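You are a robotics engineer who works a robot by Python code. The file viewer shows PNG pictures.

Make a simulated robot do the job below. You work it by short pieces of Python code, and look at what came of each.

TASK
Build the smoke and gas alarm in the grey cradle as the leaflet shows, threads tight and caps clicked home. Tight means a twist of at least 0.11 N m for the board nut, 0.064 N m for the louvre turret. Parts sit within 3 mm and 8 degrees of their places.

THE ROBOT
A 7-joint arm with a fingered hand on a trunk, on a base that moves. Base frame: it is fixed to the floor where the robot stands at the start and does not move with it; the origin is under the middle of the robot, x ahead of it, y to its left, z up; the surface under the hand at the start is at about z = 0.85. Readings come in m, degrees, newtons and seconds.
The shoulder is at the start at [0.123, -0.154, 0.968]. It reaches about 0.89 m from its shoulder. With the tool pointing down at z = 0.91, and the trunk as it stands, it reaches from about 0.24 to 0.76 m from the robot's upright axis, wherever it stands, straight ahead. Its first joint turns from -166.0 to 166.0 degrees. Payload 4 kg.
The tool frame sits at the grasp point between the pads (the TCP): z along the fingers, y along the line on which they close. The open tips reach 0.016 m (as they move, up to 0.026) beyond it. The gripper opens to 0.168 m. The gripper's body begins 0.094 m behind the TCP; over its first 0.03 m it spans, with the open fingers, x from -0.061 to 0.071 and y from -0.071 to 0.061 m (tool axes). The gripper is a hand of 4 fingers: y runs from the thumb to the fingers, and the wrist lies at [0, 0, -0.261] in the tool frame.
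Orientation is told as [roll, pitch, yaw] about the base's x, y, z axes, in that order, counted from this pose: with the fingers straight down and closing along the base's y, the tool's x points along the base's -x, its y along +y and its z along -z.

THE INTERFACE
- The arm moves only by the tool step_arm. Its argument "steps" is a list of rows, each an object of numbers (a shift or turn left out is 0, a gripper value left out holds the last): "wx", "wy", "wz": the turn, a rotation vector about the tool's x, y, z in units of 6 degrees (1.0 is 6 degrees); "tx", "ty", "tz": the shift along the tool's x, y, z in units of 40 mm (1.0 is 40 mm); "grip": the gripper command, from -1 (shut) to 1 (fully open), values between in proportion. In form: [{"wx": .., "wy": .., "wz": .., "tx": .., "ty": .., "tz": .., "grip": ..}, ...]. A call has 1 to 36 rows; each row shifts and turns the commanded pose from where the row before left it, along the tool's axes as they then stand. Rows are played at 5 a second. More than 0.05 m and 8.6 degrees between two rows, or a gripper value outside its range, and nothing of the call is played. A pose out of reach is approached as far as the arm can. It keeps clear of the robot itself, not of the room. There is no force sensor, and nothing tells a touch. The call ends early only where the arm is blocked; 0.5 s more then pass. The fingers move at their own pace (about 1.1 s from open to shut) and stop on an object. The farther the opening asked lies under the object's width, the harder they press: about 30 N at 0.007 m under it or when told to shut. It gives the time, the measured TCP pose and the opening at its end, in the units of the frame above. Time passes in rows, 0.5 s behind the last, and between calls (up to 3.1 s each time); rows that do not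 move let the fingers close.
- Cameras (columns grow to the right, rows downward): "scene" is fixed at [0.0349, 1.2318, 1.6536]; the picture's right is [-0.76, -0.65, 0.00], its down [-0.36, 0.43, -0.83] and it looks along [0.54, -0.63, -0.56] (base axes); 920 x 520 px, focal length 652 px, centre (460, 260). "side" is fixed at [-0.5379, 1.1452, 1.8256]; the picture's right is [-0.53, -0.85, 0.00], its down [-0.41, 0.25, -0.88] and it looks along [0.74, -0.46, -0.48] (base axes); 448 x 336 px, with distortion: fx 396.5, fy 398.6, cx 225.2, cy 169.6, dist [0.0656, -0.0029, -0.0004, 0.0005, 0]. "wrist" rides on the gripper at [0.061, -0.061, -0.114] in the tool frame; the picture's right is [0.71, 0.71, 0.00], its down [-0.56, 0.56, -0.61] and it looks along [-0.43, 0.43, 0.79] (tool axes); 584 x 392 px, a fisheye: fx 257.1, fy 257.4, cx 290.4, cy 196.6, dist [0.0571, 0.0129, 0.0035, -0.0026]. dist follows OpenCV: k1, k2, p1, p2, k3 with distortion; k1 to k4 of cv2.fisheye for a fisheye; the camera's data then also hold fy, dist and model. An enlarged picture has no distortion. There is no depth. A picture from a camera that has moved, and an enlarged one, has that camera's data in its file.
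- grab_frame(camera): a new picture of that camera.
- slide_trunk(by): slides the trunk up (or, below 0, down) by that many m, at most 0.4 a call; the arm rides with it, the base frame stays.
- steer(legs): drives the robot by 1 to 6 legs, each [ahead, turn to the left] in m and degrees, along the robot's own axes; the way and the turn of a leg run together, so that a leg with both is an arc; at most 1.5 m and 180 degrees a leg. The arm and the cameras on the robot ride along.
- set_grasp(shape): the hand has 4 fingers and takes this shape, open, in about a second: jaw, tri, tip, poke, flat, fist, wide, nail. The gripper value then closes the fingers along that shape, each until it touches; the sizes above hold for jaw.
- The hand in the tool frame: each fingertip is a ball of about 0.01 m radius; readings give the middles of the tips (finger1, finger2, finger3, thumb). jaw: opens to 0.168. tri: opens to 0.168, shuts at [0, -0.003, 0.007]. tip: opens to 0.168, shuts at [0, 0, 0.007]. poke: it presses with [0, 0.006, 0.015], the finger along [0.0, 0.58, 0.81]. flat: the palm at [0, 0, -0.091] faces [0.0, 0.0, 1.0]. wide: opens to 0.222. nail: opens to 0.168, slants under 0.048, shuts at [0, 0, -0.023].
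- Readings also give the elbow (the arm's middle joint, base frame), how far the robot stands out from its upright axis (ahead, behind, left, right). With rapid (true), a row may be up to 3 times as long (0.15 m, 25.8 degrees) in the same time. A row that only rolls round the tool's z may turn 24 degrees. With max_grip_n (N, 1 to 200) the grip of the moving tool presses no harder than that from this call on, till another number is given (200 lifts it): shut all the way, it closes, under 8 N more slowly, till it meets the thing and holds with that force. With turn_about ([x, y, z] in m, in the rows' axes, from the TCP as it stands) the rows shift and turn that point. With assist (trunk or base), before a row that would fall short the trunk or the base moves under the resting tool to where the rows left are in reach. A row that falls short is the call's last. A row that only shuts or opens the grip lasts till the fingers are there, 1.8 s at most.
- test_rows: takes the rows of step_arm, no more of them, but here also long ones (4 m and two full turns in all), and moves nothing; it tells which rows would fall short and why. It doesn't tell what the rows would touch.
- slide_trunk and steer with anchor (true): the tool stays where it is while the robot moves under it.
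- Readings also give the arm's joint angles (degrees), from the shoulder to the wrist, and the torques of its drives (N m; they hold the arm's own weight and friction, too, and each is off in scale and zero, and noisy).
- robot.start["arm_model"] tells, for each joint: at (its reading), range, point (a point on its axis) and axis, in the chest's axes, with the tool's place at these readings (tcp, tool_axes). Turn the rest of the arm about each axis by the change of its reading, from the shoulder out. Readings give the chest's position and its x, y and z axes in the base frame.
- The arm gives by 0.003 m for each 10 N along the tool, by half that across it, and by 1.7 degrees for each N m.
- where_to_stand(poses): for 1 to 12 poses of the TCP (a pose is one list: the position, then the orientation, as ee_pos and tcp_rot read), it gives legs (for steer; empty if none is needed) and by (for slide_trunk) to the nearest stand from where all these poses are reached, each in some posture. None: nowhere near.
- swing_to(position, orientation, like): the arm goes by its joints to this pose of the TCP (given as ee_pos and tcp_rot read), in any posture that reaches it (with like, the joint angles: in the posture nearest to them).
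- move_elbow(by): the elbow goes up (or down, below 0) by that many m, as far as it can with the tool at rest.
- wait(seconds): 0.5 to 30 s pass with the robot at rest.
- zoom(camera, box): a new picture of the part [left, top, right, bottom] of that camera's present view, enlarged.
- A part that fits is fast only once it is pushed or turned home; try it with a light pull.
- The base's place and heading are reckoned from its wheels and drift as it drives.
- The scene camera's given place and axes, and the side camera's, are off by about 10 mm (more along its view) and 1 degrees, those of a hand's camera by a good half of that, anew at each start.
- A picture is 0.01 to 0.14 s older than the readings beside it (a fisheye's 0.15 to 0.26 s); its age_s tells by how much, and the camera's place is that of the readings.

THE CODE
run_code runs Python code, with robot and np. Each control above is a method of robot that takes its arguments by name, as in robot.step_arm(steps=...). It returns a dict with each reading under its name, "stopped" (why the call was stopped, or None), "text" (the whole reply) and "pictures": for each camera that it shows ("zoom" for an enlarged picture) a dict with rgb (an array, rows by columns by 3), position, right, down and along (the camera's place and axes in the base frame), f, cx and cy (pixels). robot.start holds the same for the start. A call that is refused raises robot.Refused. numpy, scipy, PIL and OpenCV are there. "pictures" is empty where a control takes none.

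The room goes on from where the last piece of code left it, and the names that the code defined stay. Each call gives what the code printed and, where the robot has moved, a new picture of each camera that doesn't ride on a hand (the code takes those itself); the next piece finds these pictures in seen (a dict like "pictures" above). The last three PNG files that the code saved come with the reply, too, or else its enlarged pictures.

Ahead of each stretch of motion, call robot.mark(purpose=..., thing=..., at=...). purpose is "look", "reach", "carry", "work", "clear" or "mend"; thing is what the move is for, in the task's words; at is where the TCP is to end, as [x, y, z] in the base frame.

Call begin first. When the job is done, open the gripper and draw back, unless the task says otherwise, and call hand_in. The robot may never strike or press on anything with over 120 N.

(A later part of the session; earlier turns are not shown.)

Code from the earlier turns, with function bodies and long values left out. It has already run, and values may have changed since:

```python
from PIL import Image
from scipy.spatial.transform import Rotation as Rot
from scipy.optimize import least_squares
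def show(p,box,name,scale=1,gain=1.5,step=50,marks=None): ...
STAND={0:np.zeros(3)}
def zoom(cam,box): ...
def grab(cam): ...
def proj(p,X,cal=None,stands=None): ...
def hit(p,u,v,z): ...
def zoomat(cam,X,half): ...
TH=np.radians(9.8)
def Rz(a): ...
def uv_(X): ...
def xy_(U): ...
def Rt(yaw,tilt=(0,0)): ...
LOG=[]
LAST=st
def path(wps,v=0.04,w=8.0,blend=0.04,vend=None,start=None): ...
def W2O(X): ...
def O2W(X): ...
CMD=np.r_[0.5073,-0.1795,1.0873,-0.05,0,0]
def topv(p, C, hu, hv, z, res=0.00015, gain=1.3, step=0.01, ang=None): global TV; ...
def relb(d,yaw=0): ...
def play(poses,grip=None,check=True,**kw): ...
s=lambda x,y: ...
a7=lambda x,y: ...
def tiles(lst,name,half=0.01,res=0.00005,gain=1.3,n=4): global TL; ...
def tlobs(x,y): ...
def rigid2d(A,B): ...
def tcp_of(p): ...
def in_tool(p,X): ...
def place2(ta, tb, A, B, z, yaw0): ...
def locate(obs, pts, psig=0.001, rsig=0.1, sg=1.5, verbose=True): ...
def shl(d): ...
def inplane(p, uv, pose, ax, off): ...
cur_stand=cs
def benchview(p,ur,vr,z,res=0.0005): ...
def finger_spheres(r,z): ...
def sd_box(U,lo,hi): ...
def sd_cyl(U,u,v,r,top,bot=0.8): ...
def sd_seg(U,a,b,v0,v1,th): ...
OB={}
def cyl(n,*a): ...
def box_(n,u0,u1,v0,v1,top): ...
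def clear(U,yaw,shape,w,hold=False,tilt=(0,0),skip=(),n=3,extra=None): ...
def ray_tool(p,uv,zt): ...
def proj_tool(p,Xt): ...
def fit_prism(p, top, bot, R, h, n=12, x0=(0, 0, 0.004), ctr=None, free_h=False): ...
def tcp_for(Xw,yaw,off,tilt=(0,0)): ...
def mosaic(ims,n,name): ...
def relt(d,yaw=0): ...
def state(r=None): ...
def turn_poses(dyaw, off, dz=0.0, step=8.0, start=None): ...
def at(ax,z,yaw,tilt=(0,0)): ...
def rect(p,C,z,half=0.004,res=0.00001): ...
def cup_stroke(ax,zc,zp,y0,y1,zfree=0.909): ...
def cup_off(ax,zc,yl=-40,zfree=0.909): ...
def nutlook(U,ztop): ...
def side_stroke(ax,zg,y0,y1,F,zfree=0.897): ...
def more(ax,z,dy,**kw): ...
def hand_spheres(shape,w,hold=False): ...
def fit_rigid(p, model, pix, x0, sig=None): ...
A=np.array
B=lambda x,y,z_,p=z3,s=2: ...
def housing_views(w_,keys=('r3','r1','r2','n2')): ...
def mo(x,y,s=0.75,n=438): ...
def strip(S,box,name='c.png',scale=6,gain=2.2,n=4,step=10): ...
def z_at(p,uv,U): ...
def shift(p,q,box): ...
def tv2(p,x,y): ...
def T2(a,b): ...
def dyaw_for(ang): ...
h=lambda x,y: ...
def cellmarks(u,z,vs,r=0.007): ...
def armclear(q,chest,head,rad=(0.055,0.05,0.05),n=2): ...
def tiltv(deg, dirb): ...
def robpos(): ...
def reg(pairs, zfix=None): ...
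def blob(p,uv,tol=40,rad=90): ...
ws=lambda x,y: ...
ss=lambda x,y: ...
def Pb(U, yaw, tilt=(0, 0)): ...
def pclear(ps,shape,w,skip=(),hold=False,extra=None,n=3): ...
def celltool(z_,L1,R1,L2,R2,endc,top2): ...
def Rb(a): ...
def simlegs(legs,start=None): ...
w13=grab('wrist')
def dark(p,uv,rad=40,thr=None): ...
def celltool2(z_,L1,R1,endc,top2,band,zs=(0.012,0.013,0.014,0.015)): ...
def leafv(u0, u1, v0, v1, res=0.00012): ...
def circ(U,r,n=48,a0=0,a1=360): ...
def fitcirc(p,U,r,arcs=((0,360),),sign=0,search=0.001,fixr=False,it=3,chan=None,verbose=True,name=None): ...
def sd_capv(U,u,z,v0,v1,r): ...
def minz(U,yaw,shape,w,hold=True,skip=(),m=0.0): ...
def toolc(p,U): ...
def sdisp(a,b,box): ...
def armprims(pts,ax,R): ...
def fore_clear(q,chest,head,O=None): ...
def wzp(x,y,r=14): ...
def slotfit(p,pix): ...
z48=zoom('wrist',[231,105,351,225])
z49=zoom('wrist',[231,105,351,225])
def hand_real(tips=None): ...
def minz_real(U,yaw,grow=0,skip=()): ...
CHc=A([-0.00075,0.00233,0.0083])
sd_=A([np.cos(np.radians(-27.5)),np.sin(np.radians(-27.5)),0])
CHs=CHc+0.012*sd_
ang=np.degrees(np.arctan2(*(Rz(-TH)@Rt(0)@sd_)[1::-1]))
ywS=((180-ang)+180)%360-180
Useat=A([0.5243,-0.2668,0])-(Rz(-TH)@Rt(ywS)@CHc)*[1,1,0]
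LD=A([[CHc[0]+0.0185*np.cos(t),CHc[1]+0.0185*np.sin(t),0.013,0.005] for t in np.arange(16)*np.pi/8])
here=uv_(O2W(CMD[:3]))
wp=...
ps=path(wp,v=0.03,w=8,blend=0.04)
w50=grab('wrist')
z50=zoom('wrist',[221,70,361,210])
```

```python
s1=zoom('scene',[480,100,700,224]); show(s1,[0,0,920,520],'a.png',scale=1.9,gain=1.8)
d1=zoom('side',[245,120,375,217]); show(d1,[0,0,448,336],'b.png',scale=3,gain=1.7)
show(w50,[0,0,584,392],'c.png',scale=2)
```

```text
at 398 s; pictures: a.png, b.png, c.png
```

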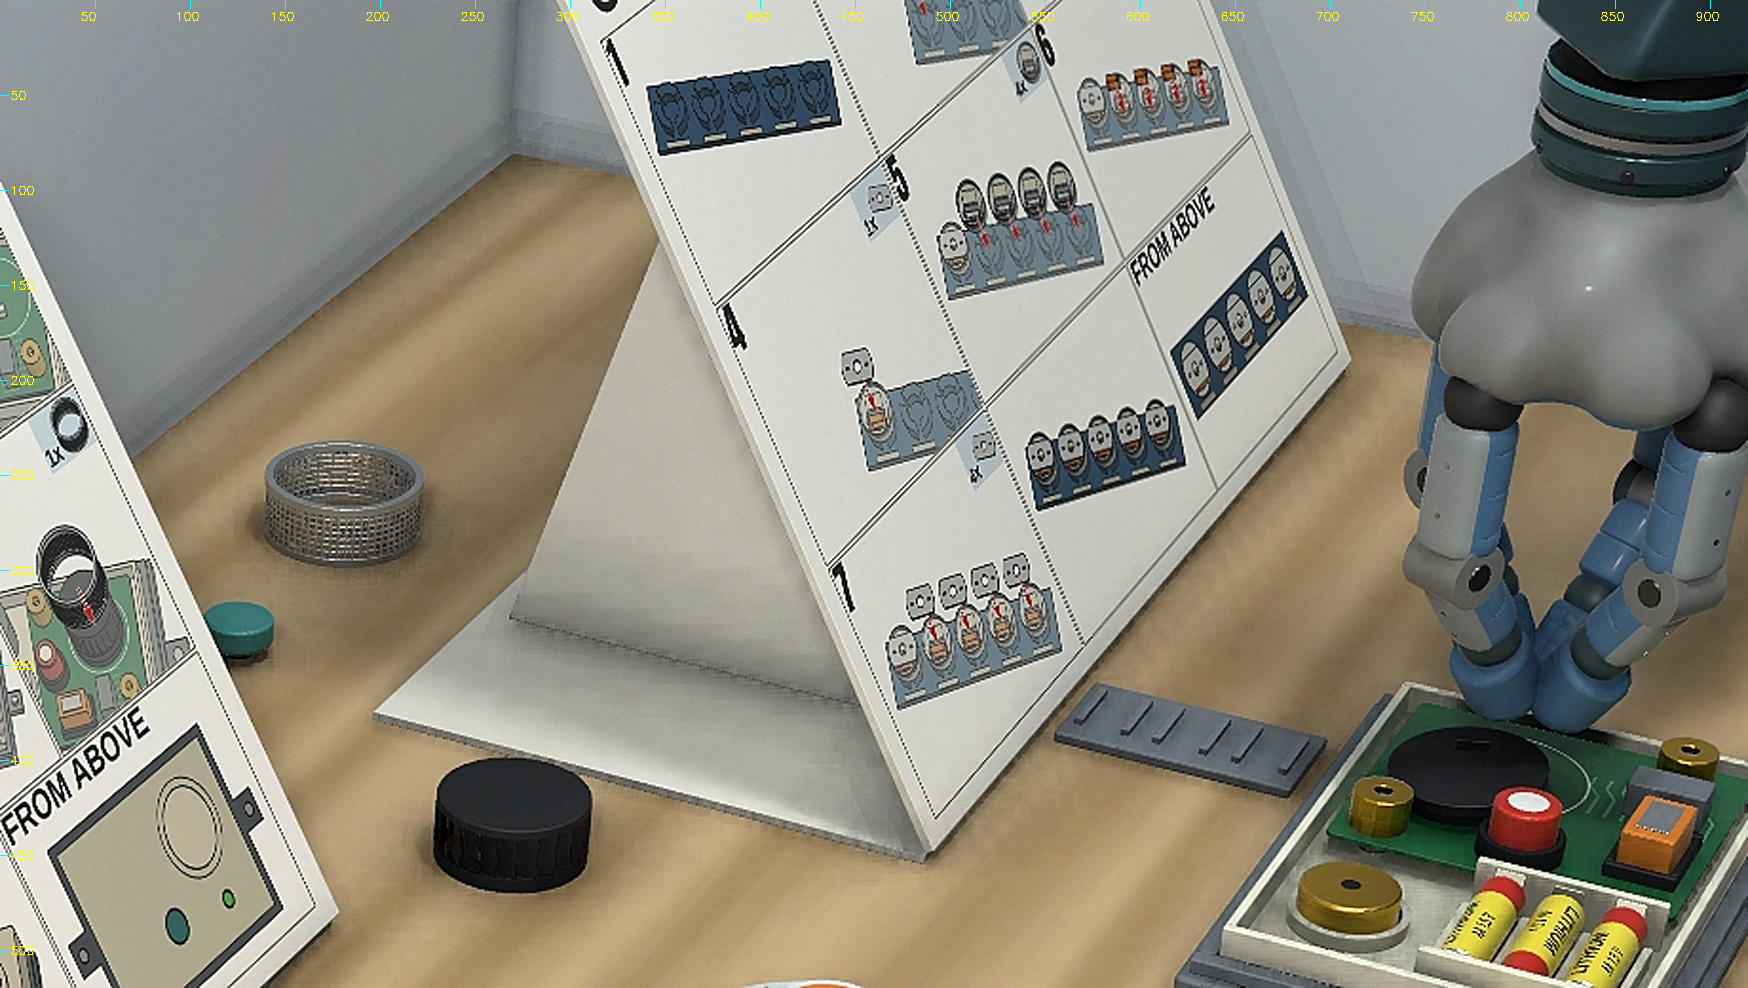

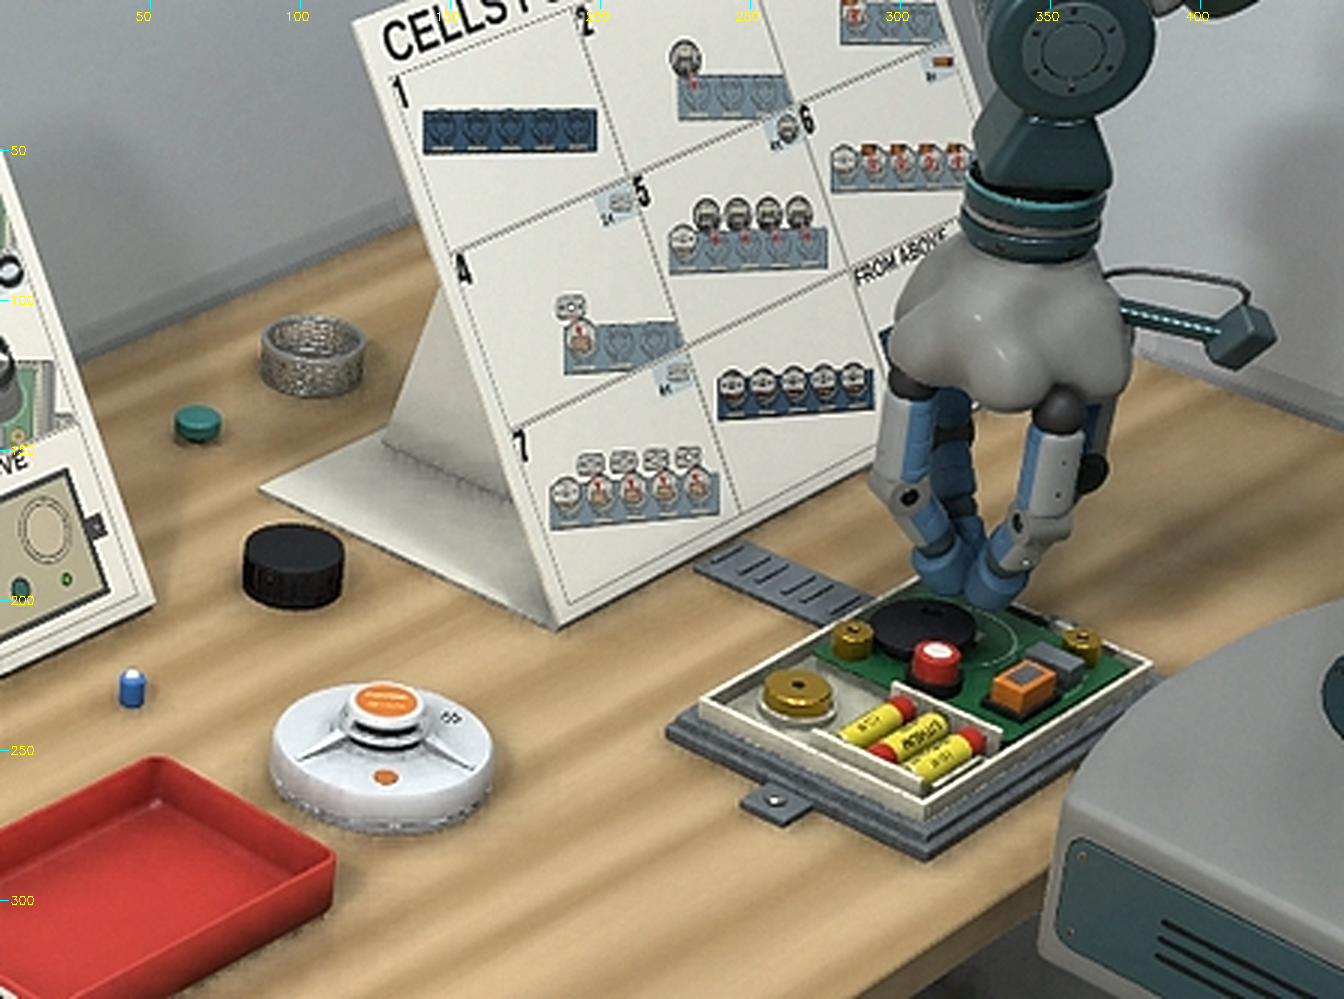

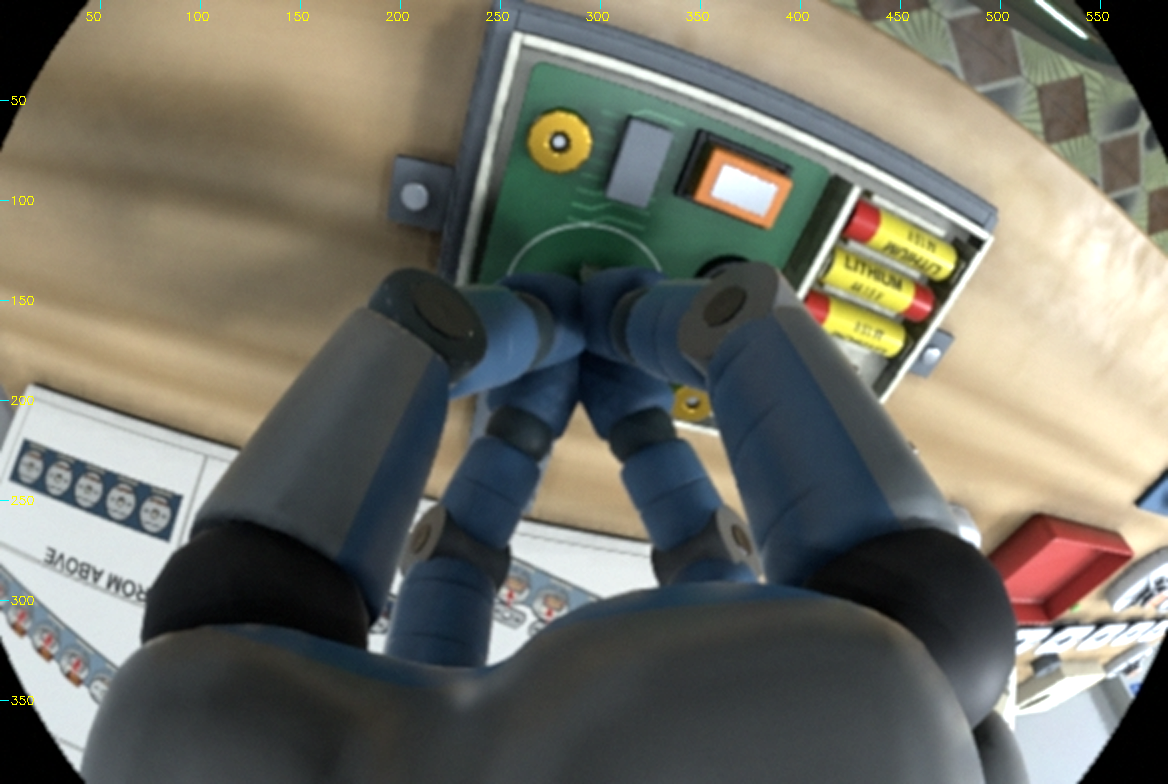

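```python
s2=zoomat('scene',xy_([0.535,-0.26,0.878]),0.02); d2=zoomat('side',xy_([0.535,-0.26,0.878]),0.02)
show(s2,[360,190,580,340],'a.png',scale=6,gain=2.2,step=20); show(d2,[160,120,300,220],'b.png',scale=8,gain=2.2,step=20)
last=None
for l in LOG:
    key=(l['shape'],round(l['grip_width'],3))
    if l['shape'] in ('nail','tip') and key!=last: print(l['time_s'],l['shape'],l['grip_width'],l['ee_pos'][2],(A(l['fingertips'])*1000).round(0).tolist())
    last=key
```

```text
8.5 tip 0.1674 0.8952 [[123.0, 0.0, -12.0], [0.0, 94.0, 6.0], [-124.0, 0.0, -12.0], [1.0, -93.0, 7.0]]
9.8 tip 0.1409 0.8704 [[124.0, 0.0, -11.0], [-0.0, 81.0, 6.0], [-125.0, -0.0, -13.0], [0.0, -81.0, 7.0]]
11.6 tip 0.1134 0.8698 [[112.0, 0.0, -3.0], [-0.0, 68.0, 7.0], [-112.0, -0.0, -3.0], [-0.0, -65.0, 6.0]]
23.8 tip 0.1338 0.8806 [[123.0, -0.0, -12.0], [-0.0, 76.0, 7.0], [-123.0, -0.0, -12.0], [-0.0, -77.0, 8.0]]
25.3 tip 0.0615 0.9346 [[124.0, 0.0, -13.0], [-0.0, 42.0, 7.0], [-124.0, 0.0, -12.0], [0.0, -39.0, 7.0]]
27.9 tip 0.0351 0.8966 [[125.0, 0.0, -13.0], [0.0, 26.0, 7.0], [-124.0, 0.0, -12.0], [-0.0, -27.0, 7.0]]
29.4 tip 0.0337 0.8715 [[125.0, 0.0, -13.0], [-0.0, 26.0, 7.0], [-124.0, 0.0, -12.0], [0.0, -26.0, 7.0]]
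31.7 tip 0.017 0.8908 [[120.0, -1.0, -9.0], [-0.0, 12.0, 5.0], [-116.0, -1.0, -6.0], [1.0, -16.0, 6.0]]
32.5 tip 0.0316 0.8894 [[124.0, 0.0, -13.0], [0.0, 25.0, 7.0], [-124.0, -0.0, -13.0], [0.0, -26.0, 8.0]]
33.8 tip 0.0328 0.8691 [[124.0, 0.0, -13.0], [0.0, 25.0, 7.0], [-124.0, -0.0, -13.0], [0.0, -26.0, 8.0]]
34.8 tip 0.019 0.8695 [[124.0, 0.0, -13.0], [-0.0, 17.0, 8.0], [-124.0, -0.0, -13.0], [-0.0, -24.0, 8.0]]
36.5 tip 0.0206 0.8835 [[110.0, -0.0, 0.0], [0.0, 17.0, 6.0], [-99.0, 0.0, 5.0], [0.0, -21.0, 6.0]]
38.4 tip 0.0201 0.9152 [[110.0, -0.0, 0.0], [0.0, 17.0, 6.0], [-98.0, -1.0, 6.0], [0.0, -21.0, 6.0]]
46.0 tip 0.0309 0.897 [[120.0, 0.0, -9.0], [0.0, 24.0, 7.0], [-118.0, -0.0, -7.0], [1.0, -26.0, 7.0]]
49.8 tip 0.0293 0.906 [[124.0, -0.0, -13.0], [-0.0, 24.0, 7.0], [-124.0, -1.0, -13.0], [-0.0, -24.0, 6.0]]
54.1 tip 0.0147 0.9244 [[98.0, 0.0, 6.0], [0.0, 17.0, 6.0], [-109.0, 0.0, 0.0], [0.0, -14.0, 6.0]]
64.8 tip 0.0228 0.9186 [[124.0, -0.0, -12.0], [-0.0, 21.0, 7.0], [-125.0, 0.0, -12.0], [-0.0, -20.0, 6.0]]
166.5 tip 0.1675 0.9177 [[114.0, 0.0, -5.0], [-0.0, 92.0, 7.0], [-119.0, -0.0, -9.0], [-0.0, -92.0, 7.0]]
170.1 tip 0.024 0.9044 [[124.0, -0.0, -13.0], [0.0, 20.0, 6.0], [-124.0, 1.0, -13.0], [0.0, -21.0, 7.0]]
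172.4 tip 0.0185 0.8922 [[109.0, -0.0, 0.0], [1.0, 9.0, 2.0], [-108.0, 1.0, 1.0], [-1.0, -10.0, 2.0]]
174.6 tip 0.0209 0.8868 [[125.0, 0.0, -12.0], [0.0, 20.0, 7.0], [-123.0, 0.0, -13.0], [-1.0, -19.0, 6.0]]
175.7 tip 0.0165 0.8863 [[114.0, -0.0, -3.0], [0.0, 16.0, 7.0], [-113.0, -1.0, -4.0], [0.0, -15.0, 6.0]]
176.9 tip 0.0164 0.8864 [[100.0, 0.0, 4.0], [0.0, 14.0, 6.0], [-96.0, 1.0, 5.0], [0.0, -15.0, 6.0]]
179.9 tip 0.0224 0.9098 [[121.0, -0.0, -10.0], [-0.0, 19.0, 6.0], [-121.0, 0.0, -9.0], [-0.0, -19.0, 6.0]]
182.5 tip 0.0359 0.9184 [[123.0, -0.0, -12.0], [-1.0, 25.0, 6.0], [-124.0, 1.0, -12.0], [0.0, -26.0, 6.0]]
at 398 s; pictures: a.png, b.png
```

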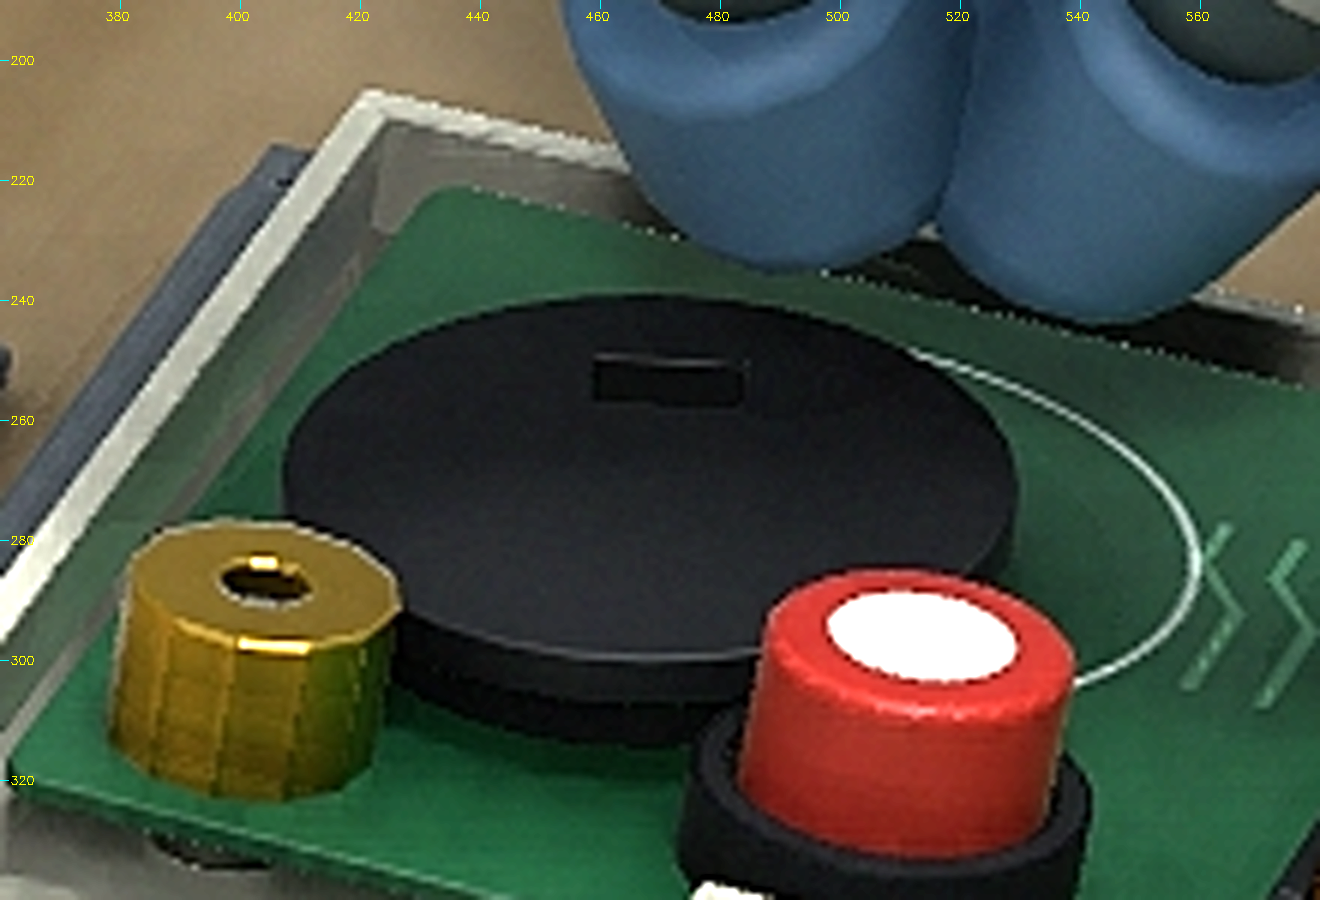

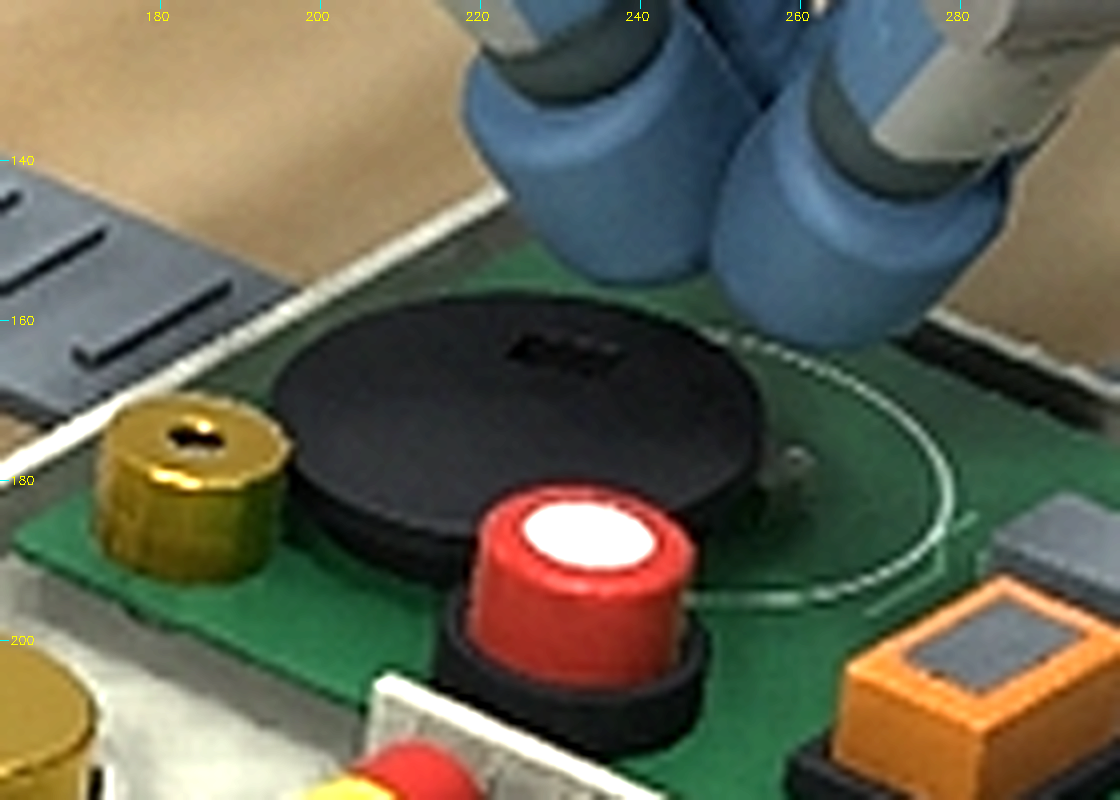

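```python
def ellipse_fit(obs,r,x0):
    # obs: list of (view, pixel on the circle); x=(u,v,z,tiltu,tiltv)
    T=np.linspace(0,2*np.pi,720)
    def f(x):
        Rr=Rot.from_rotvec([x[3],x[4],0]).as_matrix(); C=(x[:3]+(np.stack([np.cos(T),np.sin(T),0*T],1)*r)@Rr.T)@Rz(TH).T; out=[]
        cache={}
        for p,uv in obs:
            if id(p) not in cache: cache[id(p)]=proj(p,C)
            q=cache[id(p)]; d=np.linalg.norm(q-uv,axis=1); i=d.argmin(); t_=q[(i+1)%719]-q[i-1]; t_/=np.linalg.norm(t_); e=uv-q[i]; out.append(t_[0]*e[1]-t_[1]*e[0])
        return np.r_[out,(x[2]-x0[2])/0.002]
    s=least_squares(f,x0,x_scale=[1e-3]*3+[.02]*2,diff_step=None); print(s.x[:3].round(4),np.degrees(s.x[3:]).round(1),s.fun.round(1)); return s.x
a=lambda x,y:A([360+x/6,190+y/6]); b=lambda x,y:A([160+x/8,120+y/8])
obs=[(s2,a(*p)) for p in [(283,470),(350,372),(480,314),(650,294),(830,322),(960,392),(1019,490),(990,560),(640,657),(500,640),(410,607)]]+[(d2,b(*p)) for p in [(270,410),(350,328),(520,293),(680,326),(766,425),(420,524),(300,463)]]
xd=ellipse_fit(obs,0.0234,A([0.535,-0.258,0.8816,0,0]))
xd2=ellipse_fit(obs[:11],0.0234,A([0.535,-0.258,0.8816,0,0]))
cs=uv_(hit(s2,*a(670,380),0.8816)); print('slot dir',np.degrees(np.arctan2(*(cs-xd2[:3])[1::-1])),np.linalg.norm((cs-xd2[:3])[:2]))
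sc1=zoomat('scene',xy_([0.53,-0.12,0.86]),0.02); 
Mk=[xy_([u,v,0.8515]) for u in (0.44,0.577) for v in (-0.122,)]+[xy_([0.5675,-0.132,0.8747]),xy_([0.4475,-0.132,0.8747])]
show(sc1,[330,170,720,400],'a.png',scale=4,gain=1.7,step=20,marks=proj(sc1,A(Mk)))
Image.fromarray(topv(w13,[0.51,-0.12],0.08,0.04,0.86,res=0.00016)).save('b.png')
```

```text
[ 0.5296 -0.2474  0.8823] [-5.2  4.1] [ 1.6 -0.  -0.   0.3  0.3 -0.2  0.9  0.9 -0.5  0.1  0.1  0.5 -0.6 -0.1
 -0.1  0.2 -0.1 -0.2  0.3]
[ 0.5295 -0.247   0.8825] [-5.2  3.9] [ 1.6 -0.1 -0.1  0.2  0.3 -0.2  0.9  0.8 -0.6  0.1  0.1  0.5]
slot dir -78.66027082860396 0.01610449693102228
at 398 s; pictures: a.png, b.png
```

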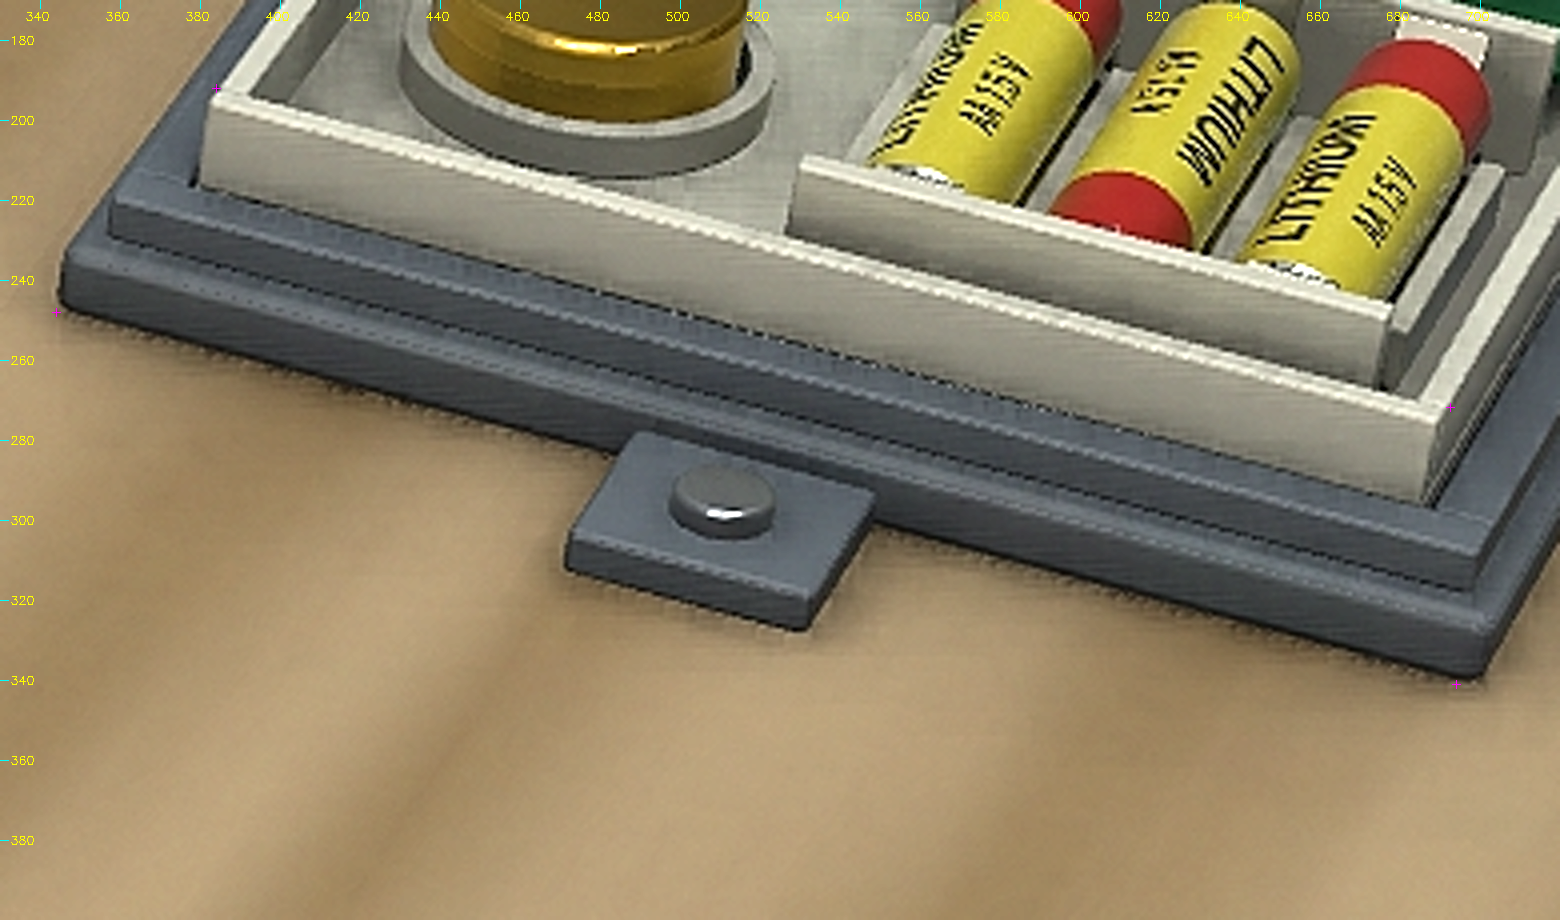

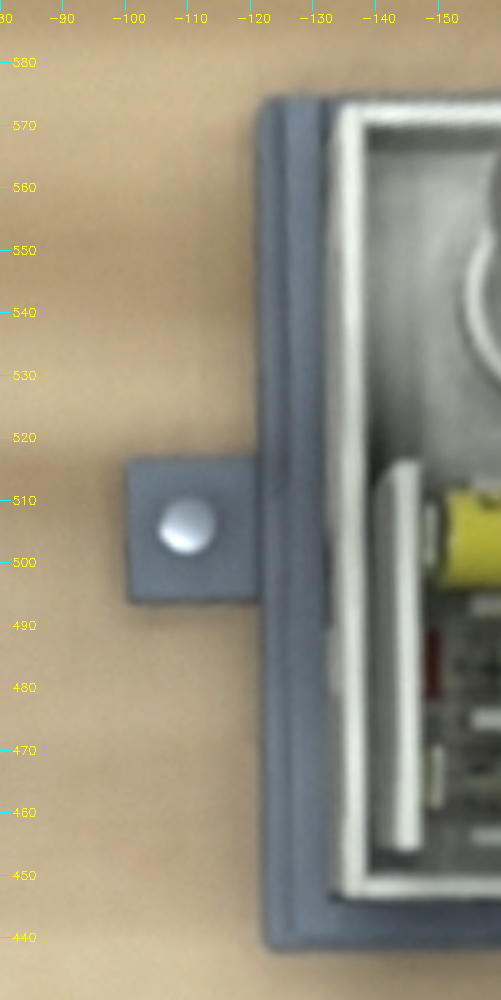

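```python
import inspect
names=[k for k,v in globals().items() if callable(v) and hasattr(v,'__code__')]
w0=grab('wrist'); s0=grab('scene')
from PIL import Image
Image.fromarray(w0['rgb']).resize((1168,784)).save('w.png')
Image.fromarray(s0['rgb']).save('s.png')
zs=zoomat('scene',xy_([0.52,-0.20,0.875]),0.13)
Image.fromarray(zs['rgb']).save('z.png')
```

```text
at 398 s; pictures: w.png, s.png, z.png
```

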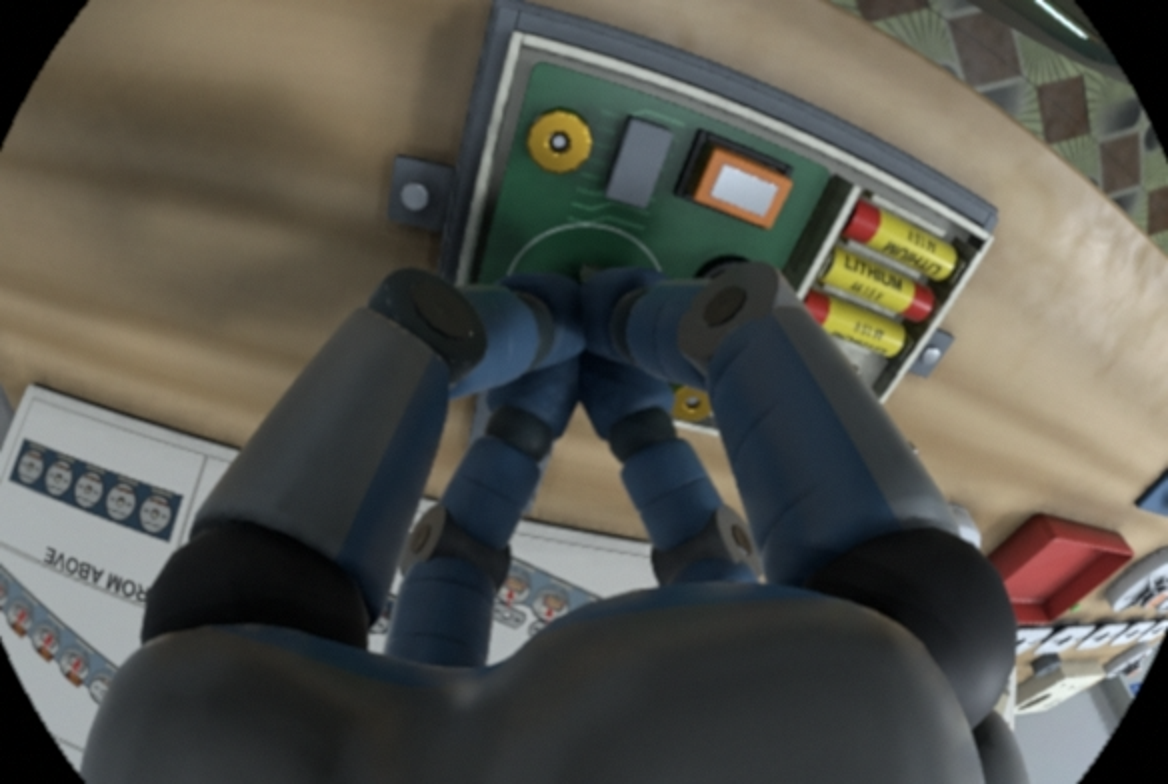

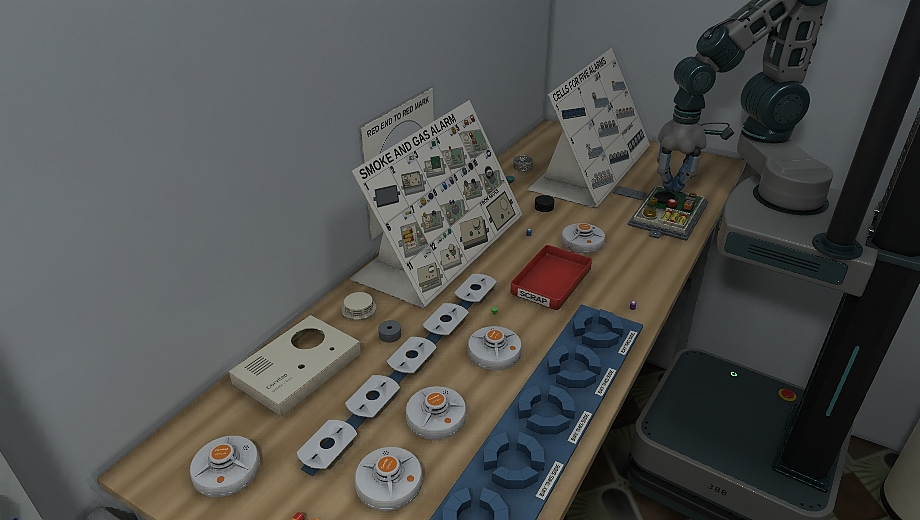

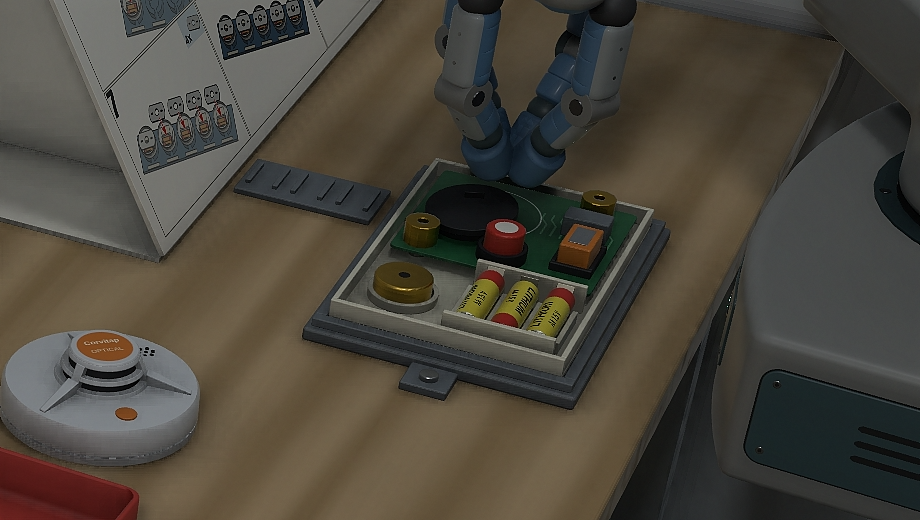

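```python
for r_ in LOG[-14:]:
    T=A(r_['fingertips'])
    print(r_['time_s'], uv_(r_['ee_pos']).round(4) , 'bench',uv_(O2W(A(r_['ee_pos']))).round(4), r_['tcp_rot'],'w',r_['grip_width'],'r',(np.hypot(T[:,0],T[:,1])*1000).round(1),'z',(T[:,2]*1000).round(1), r_['stopped'])
print(LAST['text'])
```

```text
340.1 [ 0.5372 -0.1739  0.8884] bench [ 0.5441 -0.1678  0.8884] [-0.1, 0.0, 53.5] w 0.0213 r [15.3 14.8 15.9 14.6] z [4.4 3.7 4.1 4.2] None
342.6 [ 0.5368 -0.1735  0.9368] bench [ 0.5436 -0.1674  0.9368] [0.0, 0.0, 53.5] w 0.0357 r [26.9 27.1 26.7 28. ] z [7.1 7.5 6.9 7. ] None
343.9 [ 0.5368 -0.1733  0.9912] bench [ 0.5437 -0.1672  0.9912] [0.0, 0.0, 53.5] w 0.0357 r [26.9 27.1 26.7 28. ] z [7.1 7.5 6.9 7. ] None
374.6 [ 0.5348 -0.1758  0.9928] bench [ 0.5417 -0.1697  0.9928] [-0.3, 0.0, 53.7] w 0.0357 r [26.9 27.1 26.7 28. ] z [7.1 7.5 6.9 7. ] None
380.4 [ 0.9175 -0.4048  0.9145] bench [ 0.9282 -0.3921  0.9145] [0.1, 0.0, 39.0] w 0.0535 r [36.2 36.2 35.7 37.3] z [6.2 7.3 6.5 6.8] None
381.2 [ 0.9176 -0.405   0.9149] bench [ 0.9283 -0.3924  0.9149] [0.1, -0.1, 39.0] w 0.0535 r [36.2 36.2 35.7 37.3] z [6.2 7.3 6.5 6.8] None
383.1 [ 0.9225 -0.4002  0.8702] bench [ 0.9332 -0.3875  0.8702] [0.1, 0.0, 39.1] w 0.0515 r [34.9 34.7 35.7 35.3] z [7.1 6.6 6.5 7. ] None
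384.4 [ 0.9206 -0.4009  0.8701] bench [ 0.9312 -0.3883  0.8701] [0.0, -0.1, 39.1] w 0.034 r [25.9 28.  28.2 25.2] z [5.8 6.8 7.3 7.2] None
385.9 [ 0.9218 -0.4004  0.8853] bench [ 0.9324 -0.3877  0.8853] [0.0, 0.0, 39.0] w 0.0144 r [17.9 18.  17.9 15.3] z [7.2 7.5 7.3 6.9] None
388.5 [ 0.922  -0.4009  0.8676] bench [ 0.9327 -0.3882  0.8676] [0.1, -0.1, 39.1] w 0.0522 r [35.7 36.2 35.8 36.2] z [6.3 6.7 6.2 7.2] None
389.7 [ 0.9223 -0.4007  0.8676] bench [ 0.9329 -0.388   0.8676] [0.0, -0.1, 39.1] w 0.0362 r [26.8 29.4 28.4 24.3] z [7.  5.9 6.2 5.7] None
390.4 [ 0.9223 -0.4007  0.8678] bench [ 0.9329 -0.388   0.8678] [0.1, -0.1, 39.1] w 0.0365 r [25.8 29.5 28.4 24.3] z [5.5 6.8 6.2 5.7] None
391.8 [ 0.9221 -0.4013  0.8849] bench [ 0.9327 -0.3886  0.8849] [0.1, -0.2, 39.0] w 0.0362 r [25.8 29.5 28.4 24.3] z [5.5 6.8 6.2 5.7] None
398.4 [ 0.5127 -0.2731  0.9133] bench [ 0.5212 -0.2673  0.9133] [0.1, -0.1, -18.8] w 0.0 r [10.6  9.6 11.1 10. ] z [9.9 7.3 8.3 8. ] None
time_s: 398.4
ee_pos: [0.5517, -0.1818, 0.9133]
tcp_rot: [0.1, -0.1, -18.8]
grip_width: 0.0
shape: tri
fingertips: [[0.0106, 0.0004, 0.0099], [-0.0005, 0.0096, 0.0073], [-0.0111, 0.0008, 0.0083], [0.0002, -0.01, 0.008]]
joint angles: [51.3, -94.8, -8.4, 147.8, 0.1, 40.6, -21.8]
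joint torques: [0.74, 0.07, -4.73, -4.22, -0.11, -0.01, 0.0]
elbow: [0.4151, -0.3431, 1.3717]
joints allow a turn about the tool's z of: [200.0, -150.0]
trunk travel left (down, up): [-0.587, 0.003]
robot x, y, heading: [0.2399, -0.231, 6.0]
stands out: [0.376, 0.256, 0.267, 0.267]
chest position: [0.2381, -0.2305, 1.1038]
chest axes: [[0.9946, 0.1042, 0.0], [-0.1042, 0.9946, 0.0], [0.0, 0.0, 1.0]]
at 398 s; pictures: none, as the robot has not moved
```

```python
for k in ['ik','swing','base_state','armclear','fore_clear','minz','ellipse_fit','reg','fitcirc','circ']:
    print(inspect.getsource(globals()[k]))
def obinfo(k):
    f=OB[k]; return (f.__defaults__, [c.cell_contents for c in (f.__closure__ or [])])
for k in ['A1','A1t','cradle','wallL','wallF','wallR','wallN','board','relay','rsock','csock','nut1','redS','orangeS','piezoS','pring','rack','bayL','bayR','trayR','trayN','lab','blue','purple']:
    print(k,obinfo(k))
print(STAND[cur_stand],CMD)
```

```text
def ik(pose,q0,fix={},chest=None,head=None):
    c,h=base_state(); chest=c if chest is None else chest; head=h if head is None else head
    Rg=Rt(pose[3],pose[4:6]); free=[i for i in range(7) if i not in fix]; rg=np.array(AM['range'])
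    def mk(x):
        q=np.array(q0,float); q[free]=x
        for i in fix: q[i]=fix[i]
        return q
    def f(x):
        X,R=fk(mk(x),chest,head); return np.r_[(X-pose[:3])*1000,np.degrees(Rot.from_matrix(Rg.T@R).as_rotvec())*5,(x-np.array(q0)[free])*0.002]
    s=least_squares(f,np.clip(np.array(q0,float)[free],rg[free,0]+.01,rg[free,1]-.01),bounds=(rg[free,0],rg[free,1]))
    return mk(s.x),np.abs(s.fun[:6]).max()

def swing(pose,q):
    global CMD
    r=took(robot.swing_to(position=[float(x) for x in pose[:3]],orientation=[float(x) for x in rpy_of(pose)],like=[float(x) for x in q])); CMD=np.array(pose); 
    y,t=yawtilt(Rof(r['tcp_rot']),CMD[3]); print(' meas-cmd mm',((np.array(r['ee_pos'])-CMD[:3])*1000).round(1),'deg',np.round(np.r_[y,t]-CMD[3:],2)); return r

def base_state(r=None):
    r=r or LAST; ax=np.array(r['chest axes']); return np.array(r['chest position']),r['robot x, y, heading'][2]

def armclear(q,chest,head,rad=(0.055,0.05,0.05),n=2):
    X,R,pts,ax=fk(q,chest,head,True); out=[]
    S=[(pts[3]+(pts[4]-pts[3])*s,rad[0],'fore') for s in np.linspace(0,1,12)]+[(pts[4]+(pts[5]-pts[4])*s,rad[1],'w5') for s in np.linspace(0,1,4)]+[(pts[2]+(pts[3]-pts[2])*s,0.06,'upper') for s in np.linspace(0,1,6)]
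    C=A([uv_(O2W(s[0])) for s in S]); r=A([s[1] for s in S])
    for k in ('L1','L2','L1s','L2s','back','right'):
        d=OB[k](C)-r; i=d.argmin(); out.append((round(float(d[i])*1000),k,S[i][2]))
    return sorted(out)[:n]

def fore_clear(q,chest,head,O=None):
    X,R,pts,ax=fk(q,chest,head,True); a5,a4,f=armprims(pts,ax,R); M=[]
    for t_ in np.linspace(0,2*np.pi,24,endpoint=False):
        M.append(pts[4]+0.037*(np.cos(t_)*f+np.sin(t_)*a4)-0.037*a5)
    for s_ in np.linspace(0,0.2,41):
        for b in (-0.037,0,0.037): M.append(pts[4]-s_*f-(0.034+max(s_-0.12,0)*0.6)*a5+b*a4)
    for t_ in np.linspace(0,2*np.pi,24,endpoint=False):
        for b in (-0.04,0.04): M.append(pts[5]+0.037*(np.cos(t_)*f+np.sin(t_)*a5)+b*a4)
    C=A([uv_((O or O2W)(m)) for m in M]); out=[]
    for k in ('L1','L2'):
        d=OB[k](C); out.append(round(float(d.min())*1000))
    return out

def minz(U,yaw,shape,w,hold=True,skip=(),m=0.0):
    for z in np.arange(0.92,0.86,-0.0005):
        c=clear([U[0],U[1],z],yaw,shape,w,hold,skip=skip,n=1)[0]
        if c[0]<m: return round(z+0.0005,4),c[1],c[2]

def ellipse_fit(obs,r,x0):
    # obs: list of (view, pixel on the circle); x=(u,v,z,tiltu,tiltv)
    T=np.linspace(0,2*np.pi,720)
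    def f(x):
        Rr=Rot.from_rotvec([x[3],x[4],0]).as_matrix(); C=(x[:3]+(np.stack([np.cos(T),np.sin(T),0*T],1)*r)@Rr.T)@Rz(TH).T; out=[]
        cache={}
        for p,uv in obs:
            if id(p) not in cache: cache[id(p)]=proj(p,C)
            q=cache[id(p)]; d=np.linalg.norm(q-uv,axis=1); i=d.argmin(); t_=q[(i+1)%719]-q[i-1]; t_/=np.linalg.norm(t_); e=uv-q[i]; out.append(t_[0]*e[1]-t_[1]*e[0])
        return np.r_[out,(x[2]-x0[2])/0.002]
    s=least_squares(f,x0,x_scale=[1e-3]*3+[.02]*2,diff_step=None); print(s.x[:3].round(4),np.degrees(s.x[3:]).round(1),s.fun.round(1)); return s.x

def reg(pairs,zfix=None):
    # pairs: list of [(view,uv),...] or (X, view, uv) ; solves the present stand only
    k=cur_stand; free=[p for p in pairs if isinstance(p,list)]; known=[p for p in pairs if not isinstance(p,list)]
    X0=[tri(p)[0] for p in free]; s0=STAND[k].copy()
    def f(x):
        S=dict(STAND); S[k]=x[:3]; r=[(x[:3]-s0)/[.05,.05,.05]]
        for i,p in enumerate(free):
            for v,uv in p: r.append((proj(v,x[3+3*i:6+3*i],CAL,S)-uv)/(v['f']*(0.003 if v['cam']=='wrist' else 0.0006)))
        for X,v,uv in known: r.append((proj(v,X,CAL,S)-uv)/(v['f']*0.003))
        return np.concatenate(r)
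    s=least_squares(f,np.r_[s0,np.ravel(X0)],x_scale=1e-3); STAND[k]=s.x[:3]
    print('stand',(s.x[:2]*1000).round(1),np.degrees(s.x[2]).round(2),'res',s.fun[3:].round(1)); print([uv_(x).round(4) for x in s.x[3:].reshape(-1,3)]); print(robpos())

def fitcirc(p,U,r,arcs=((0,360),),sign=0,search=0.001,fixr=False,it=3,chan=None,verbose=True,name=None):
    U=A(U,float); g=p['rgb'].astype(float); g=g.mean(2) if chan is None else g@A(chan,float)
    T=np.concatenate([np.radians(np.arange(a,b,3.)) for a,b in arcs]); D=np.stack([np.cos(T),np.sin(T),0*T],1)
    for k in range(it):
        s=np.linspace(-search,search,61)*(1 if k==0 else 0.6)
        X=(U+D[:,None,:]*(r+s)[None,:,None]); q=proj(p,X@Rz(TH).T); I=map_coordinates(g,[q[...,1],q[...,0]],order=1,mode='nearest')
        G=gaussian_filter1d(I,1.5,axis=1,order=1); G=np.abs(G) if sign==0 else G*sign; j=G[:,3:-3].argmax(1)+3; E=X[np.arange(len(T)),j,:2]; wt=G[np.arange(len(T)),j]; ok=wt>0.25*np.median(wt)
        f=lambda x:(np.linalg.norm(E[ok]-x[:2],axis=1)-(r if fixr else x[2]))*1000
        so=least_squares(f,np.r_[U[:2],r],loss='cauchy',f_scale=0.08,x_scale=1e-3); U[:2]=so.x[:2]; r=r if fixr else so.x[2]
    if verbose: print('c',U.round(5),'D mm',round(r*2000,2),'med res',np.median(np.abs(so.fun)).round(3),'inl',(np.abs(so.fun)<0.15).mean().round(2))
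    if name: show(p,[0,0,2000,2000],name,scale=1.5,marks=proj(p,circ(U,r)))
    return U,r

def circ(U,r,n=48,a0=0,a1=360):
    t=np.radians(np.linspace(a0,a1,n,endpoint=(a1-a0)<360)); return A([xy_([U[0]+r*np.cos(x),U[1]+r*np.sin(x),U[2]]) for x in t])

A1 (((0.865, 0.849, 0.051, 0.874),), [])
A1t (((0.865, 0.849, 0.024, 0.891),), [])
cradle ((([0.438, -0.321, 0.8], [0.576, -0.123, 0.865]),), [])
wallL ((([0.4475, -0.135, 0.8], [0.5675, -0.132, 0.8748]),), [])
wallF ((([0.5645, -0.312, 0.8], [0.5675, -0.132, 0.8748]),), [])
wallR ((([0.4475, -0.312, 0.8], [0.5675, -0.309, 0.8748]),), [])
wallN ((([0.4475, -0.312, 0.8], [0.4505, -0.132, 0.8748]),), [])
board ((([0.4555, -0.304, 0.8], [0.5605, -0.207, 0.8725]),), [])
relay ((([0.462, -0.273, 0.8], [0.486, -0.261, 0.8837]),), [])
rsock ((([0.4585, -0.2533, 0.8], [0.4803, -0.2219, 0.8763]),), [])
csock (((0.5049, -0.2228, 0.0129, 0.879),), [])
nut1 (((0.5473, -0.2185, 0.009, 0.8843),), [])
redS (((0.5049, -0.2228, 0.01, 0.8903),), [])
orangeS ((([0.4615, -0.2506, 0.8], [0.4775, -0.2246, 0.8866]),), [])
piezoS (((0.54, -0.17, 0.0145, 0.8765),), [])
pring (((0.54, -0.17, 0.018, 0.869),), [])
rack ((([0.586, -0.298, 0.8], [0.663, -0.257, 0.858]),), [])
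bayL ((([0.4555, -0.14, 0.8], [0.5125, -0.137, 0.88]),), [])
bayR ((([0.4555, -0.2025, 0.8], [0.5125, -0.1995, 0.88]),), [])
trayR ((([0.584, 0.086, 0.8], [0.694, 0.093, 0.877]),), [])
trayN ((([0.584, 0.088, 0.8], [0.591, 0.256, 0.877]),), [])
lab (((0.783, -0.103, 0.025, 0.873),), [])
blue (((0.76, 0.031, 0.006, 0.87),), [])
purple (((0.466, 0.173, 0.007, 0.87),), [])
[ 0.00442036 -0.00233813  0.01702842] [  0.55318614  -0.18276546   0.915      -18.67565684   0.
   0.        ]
at 398 s; pictures: none, as the robot has not moved
```

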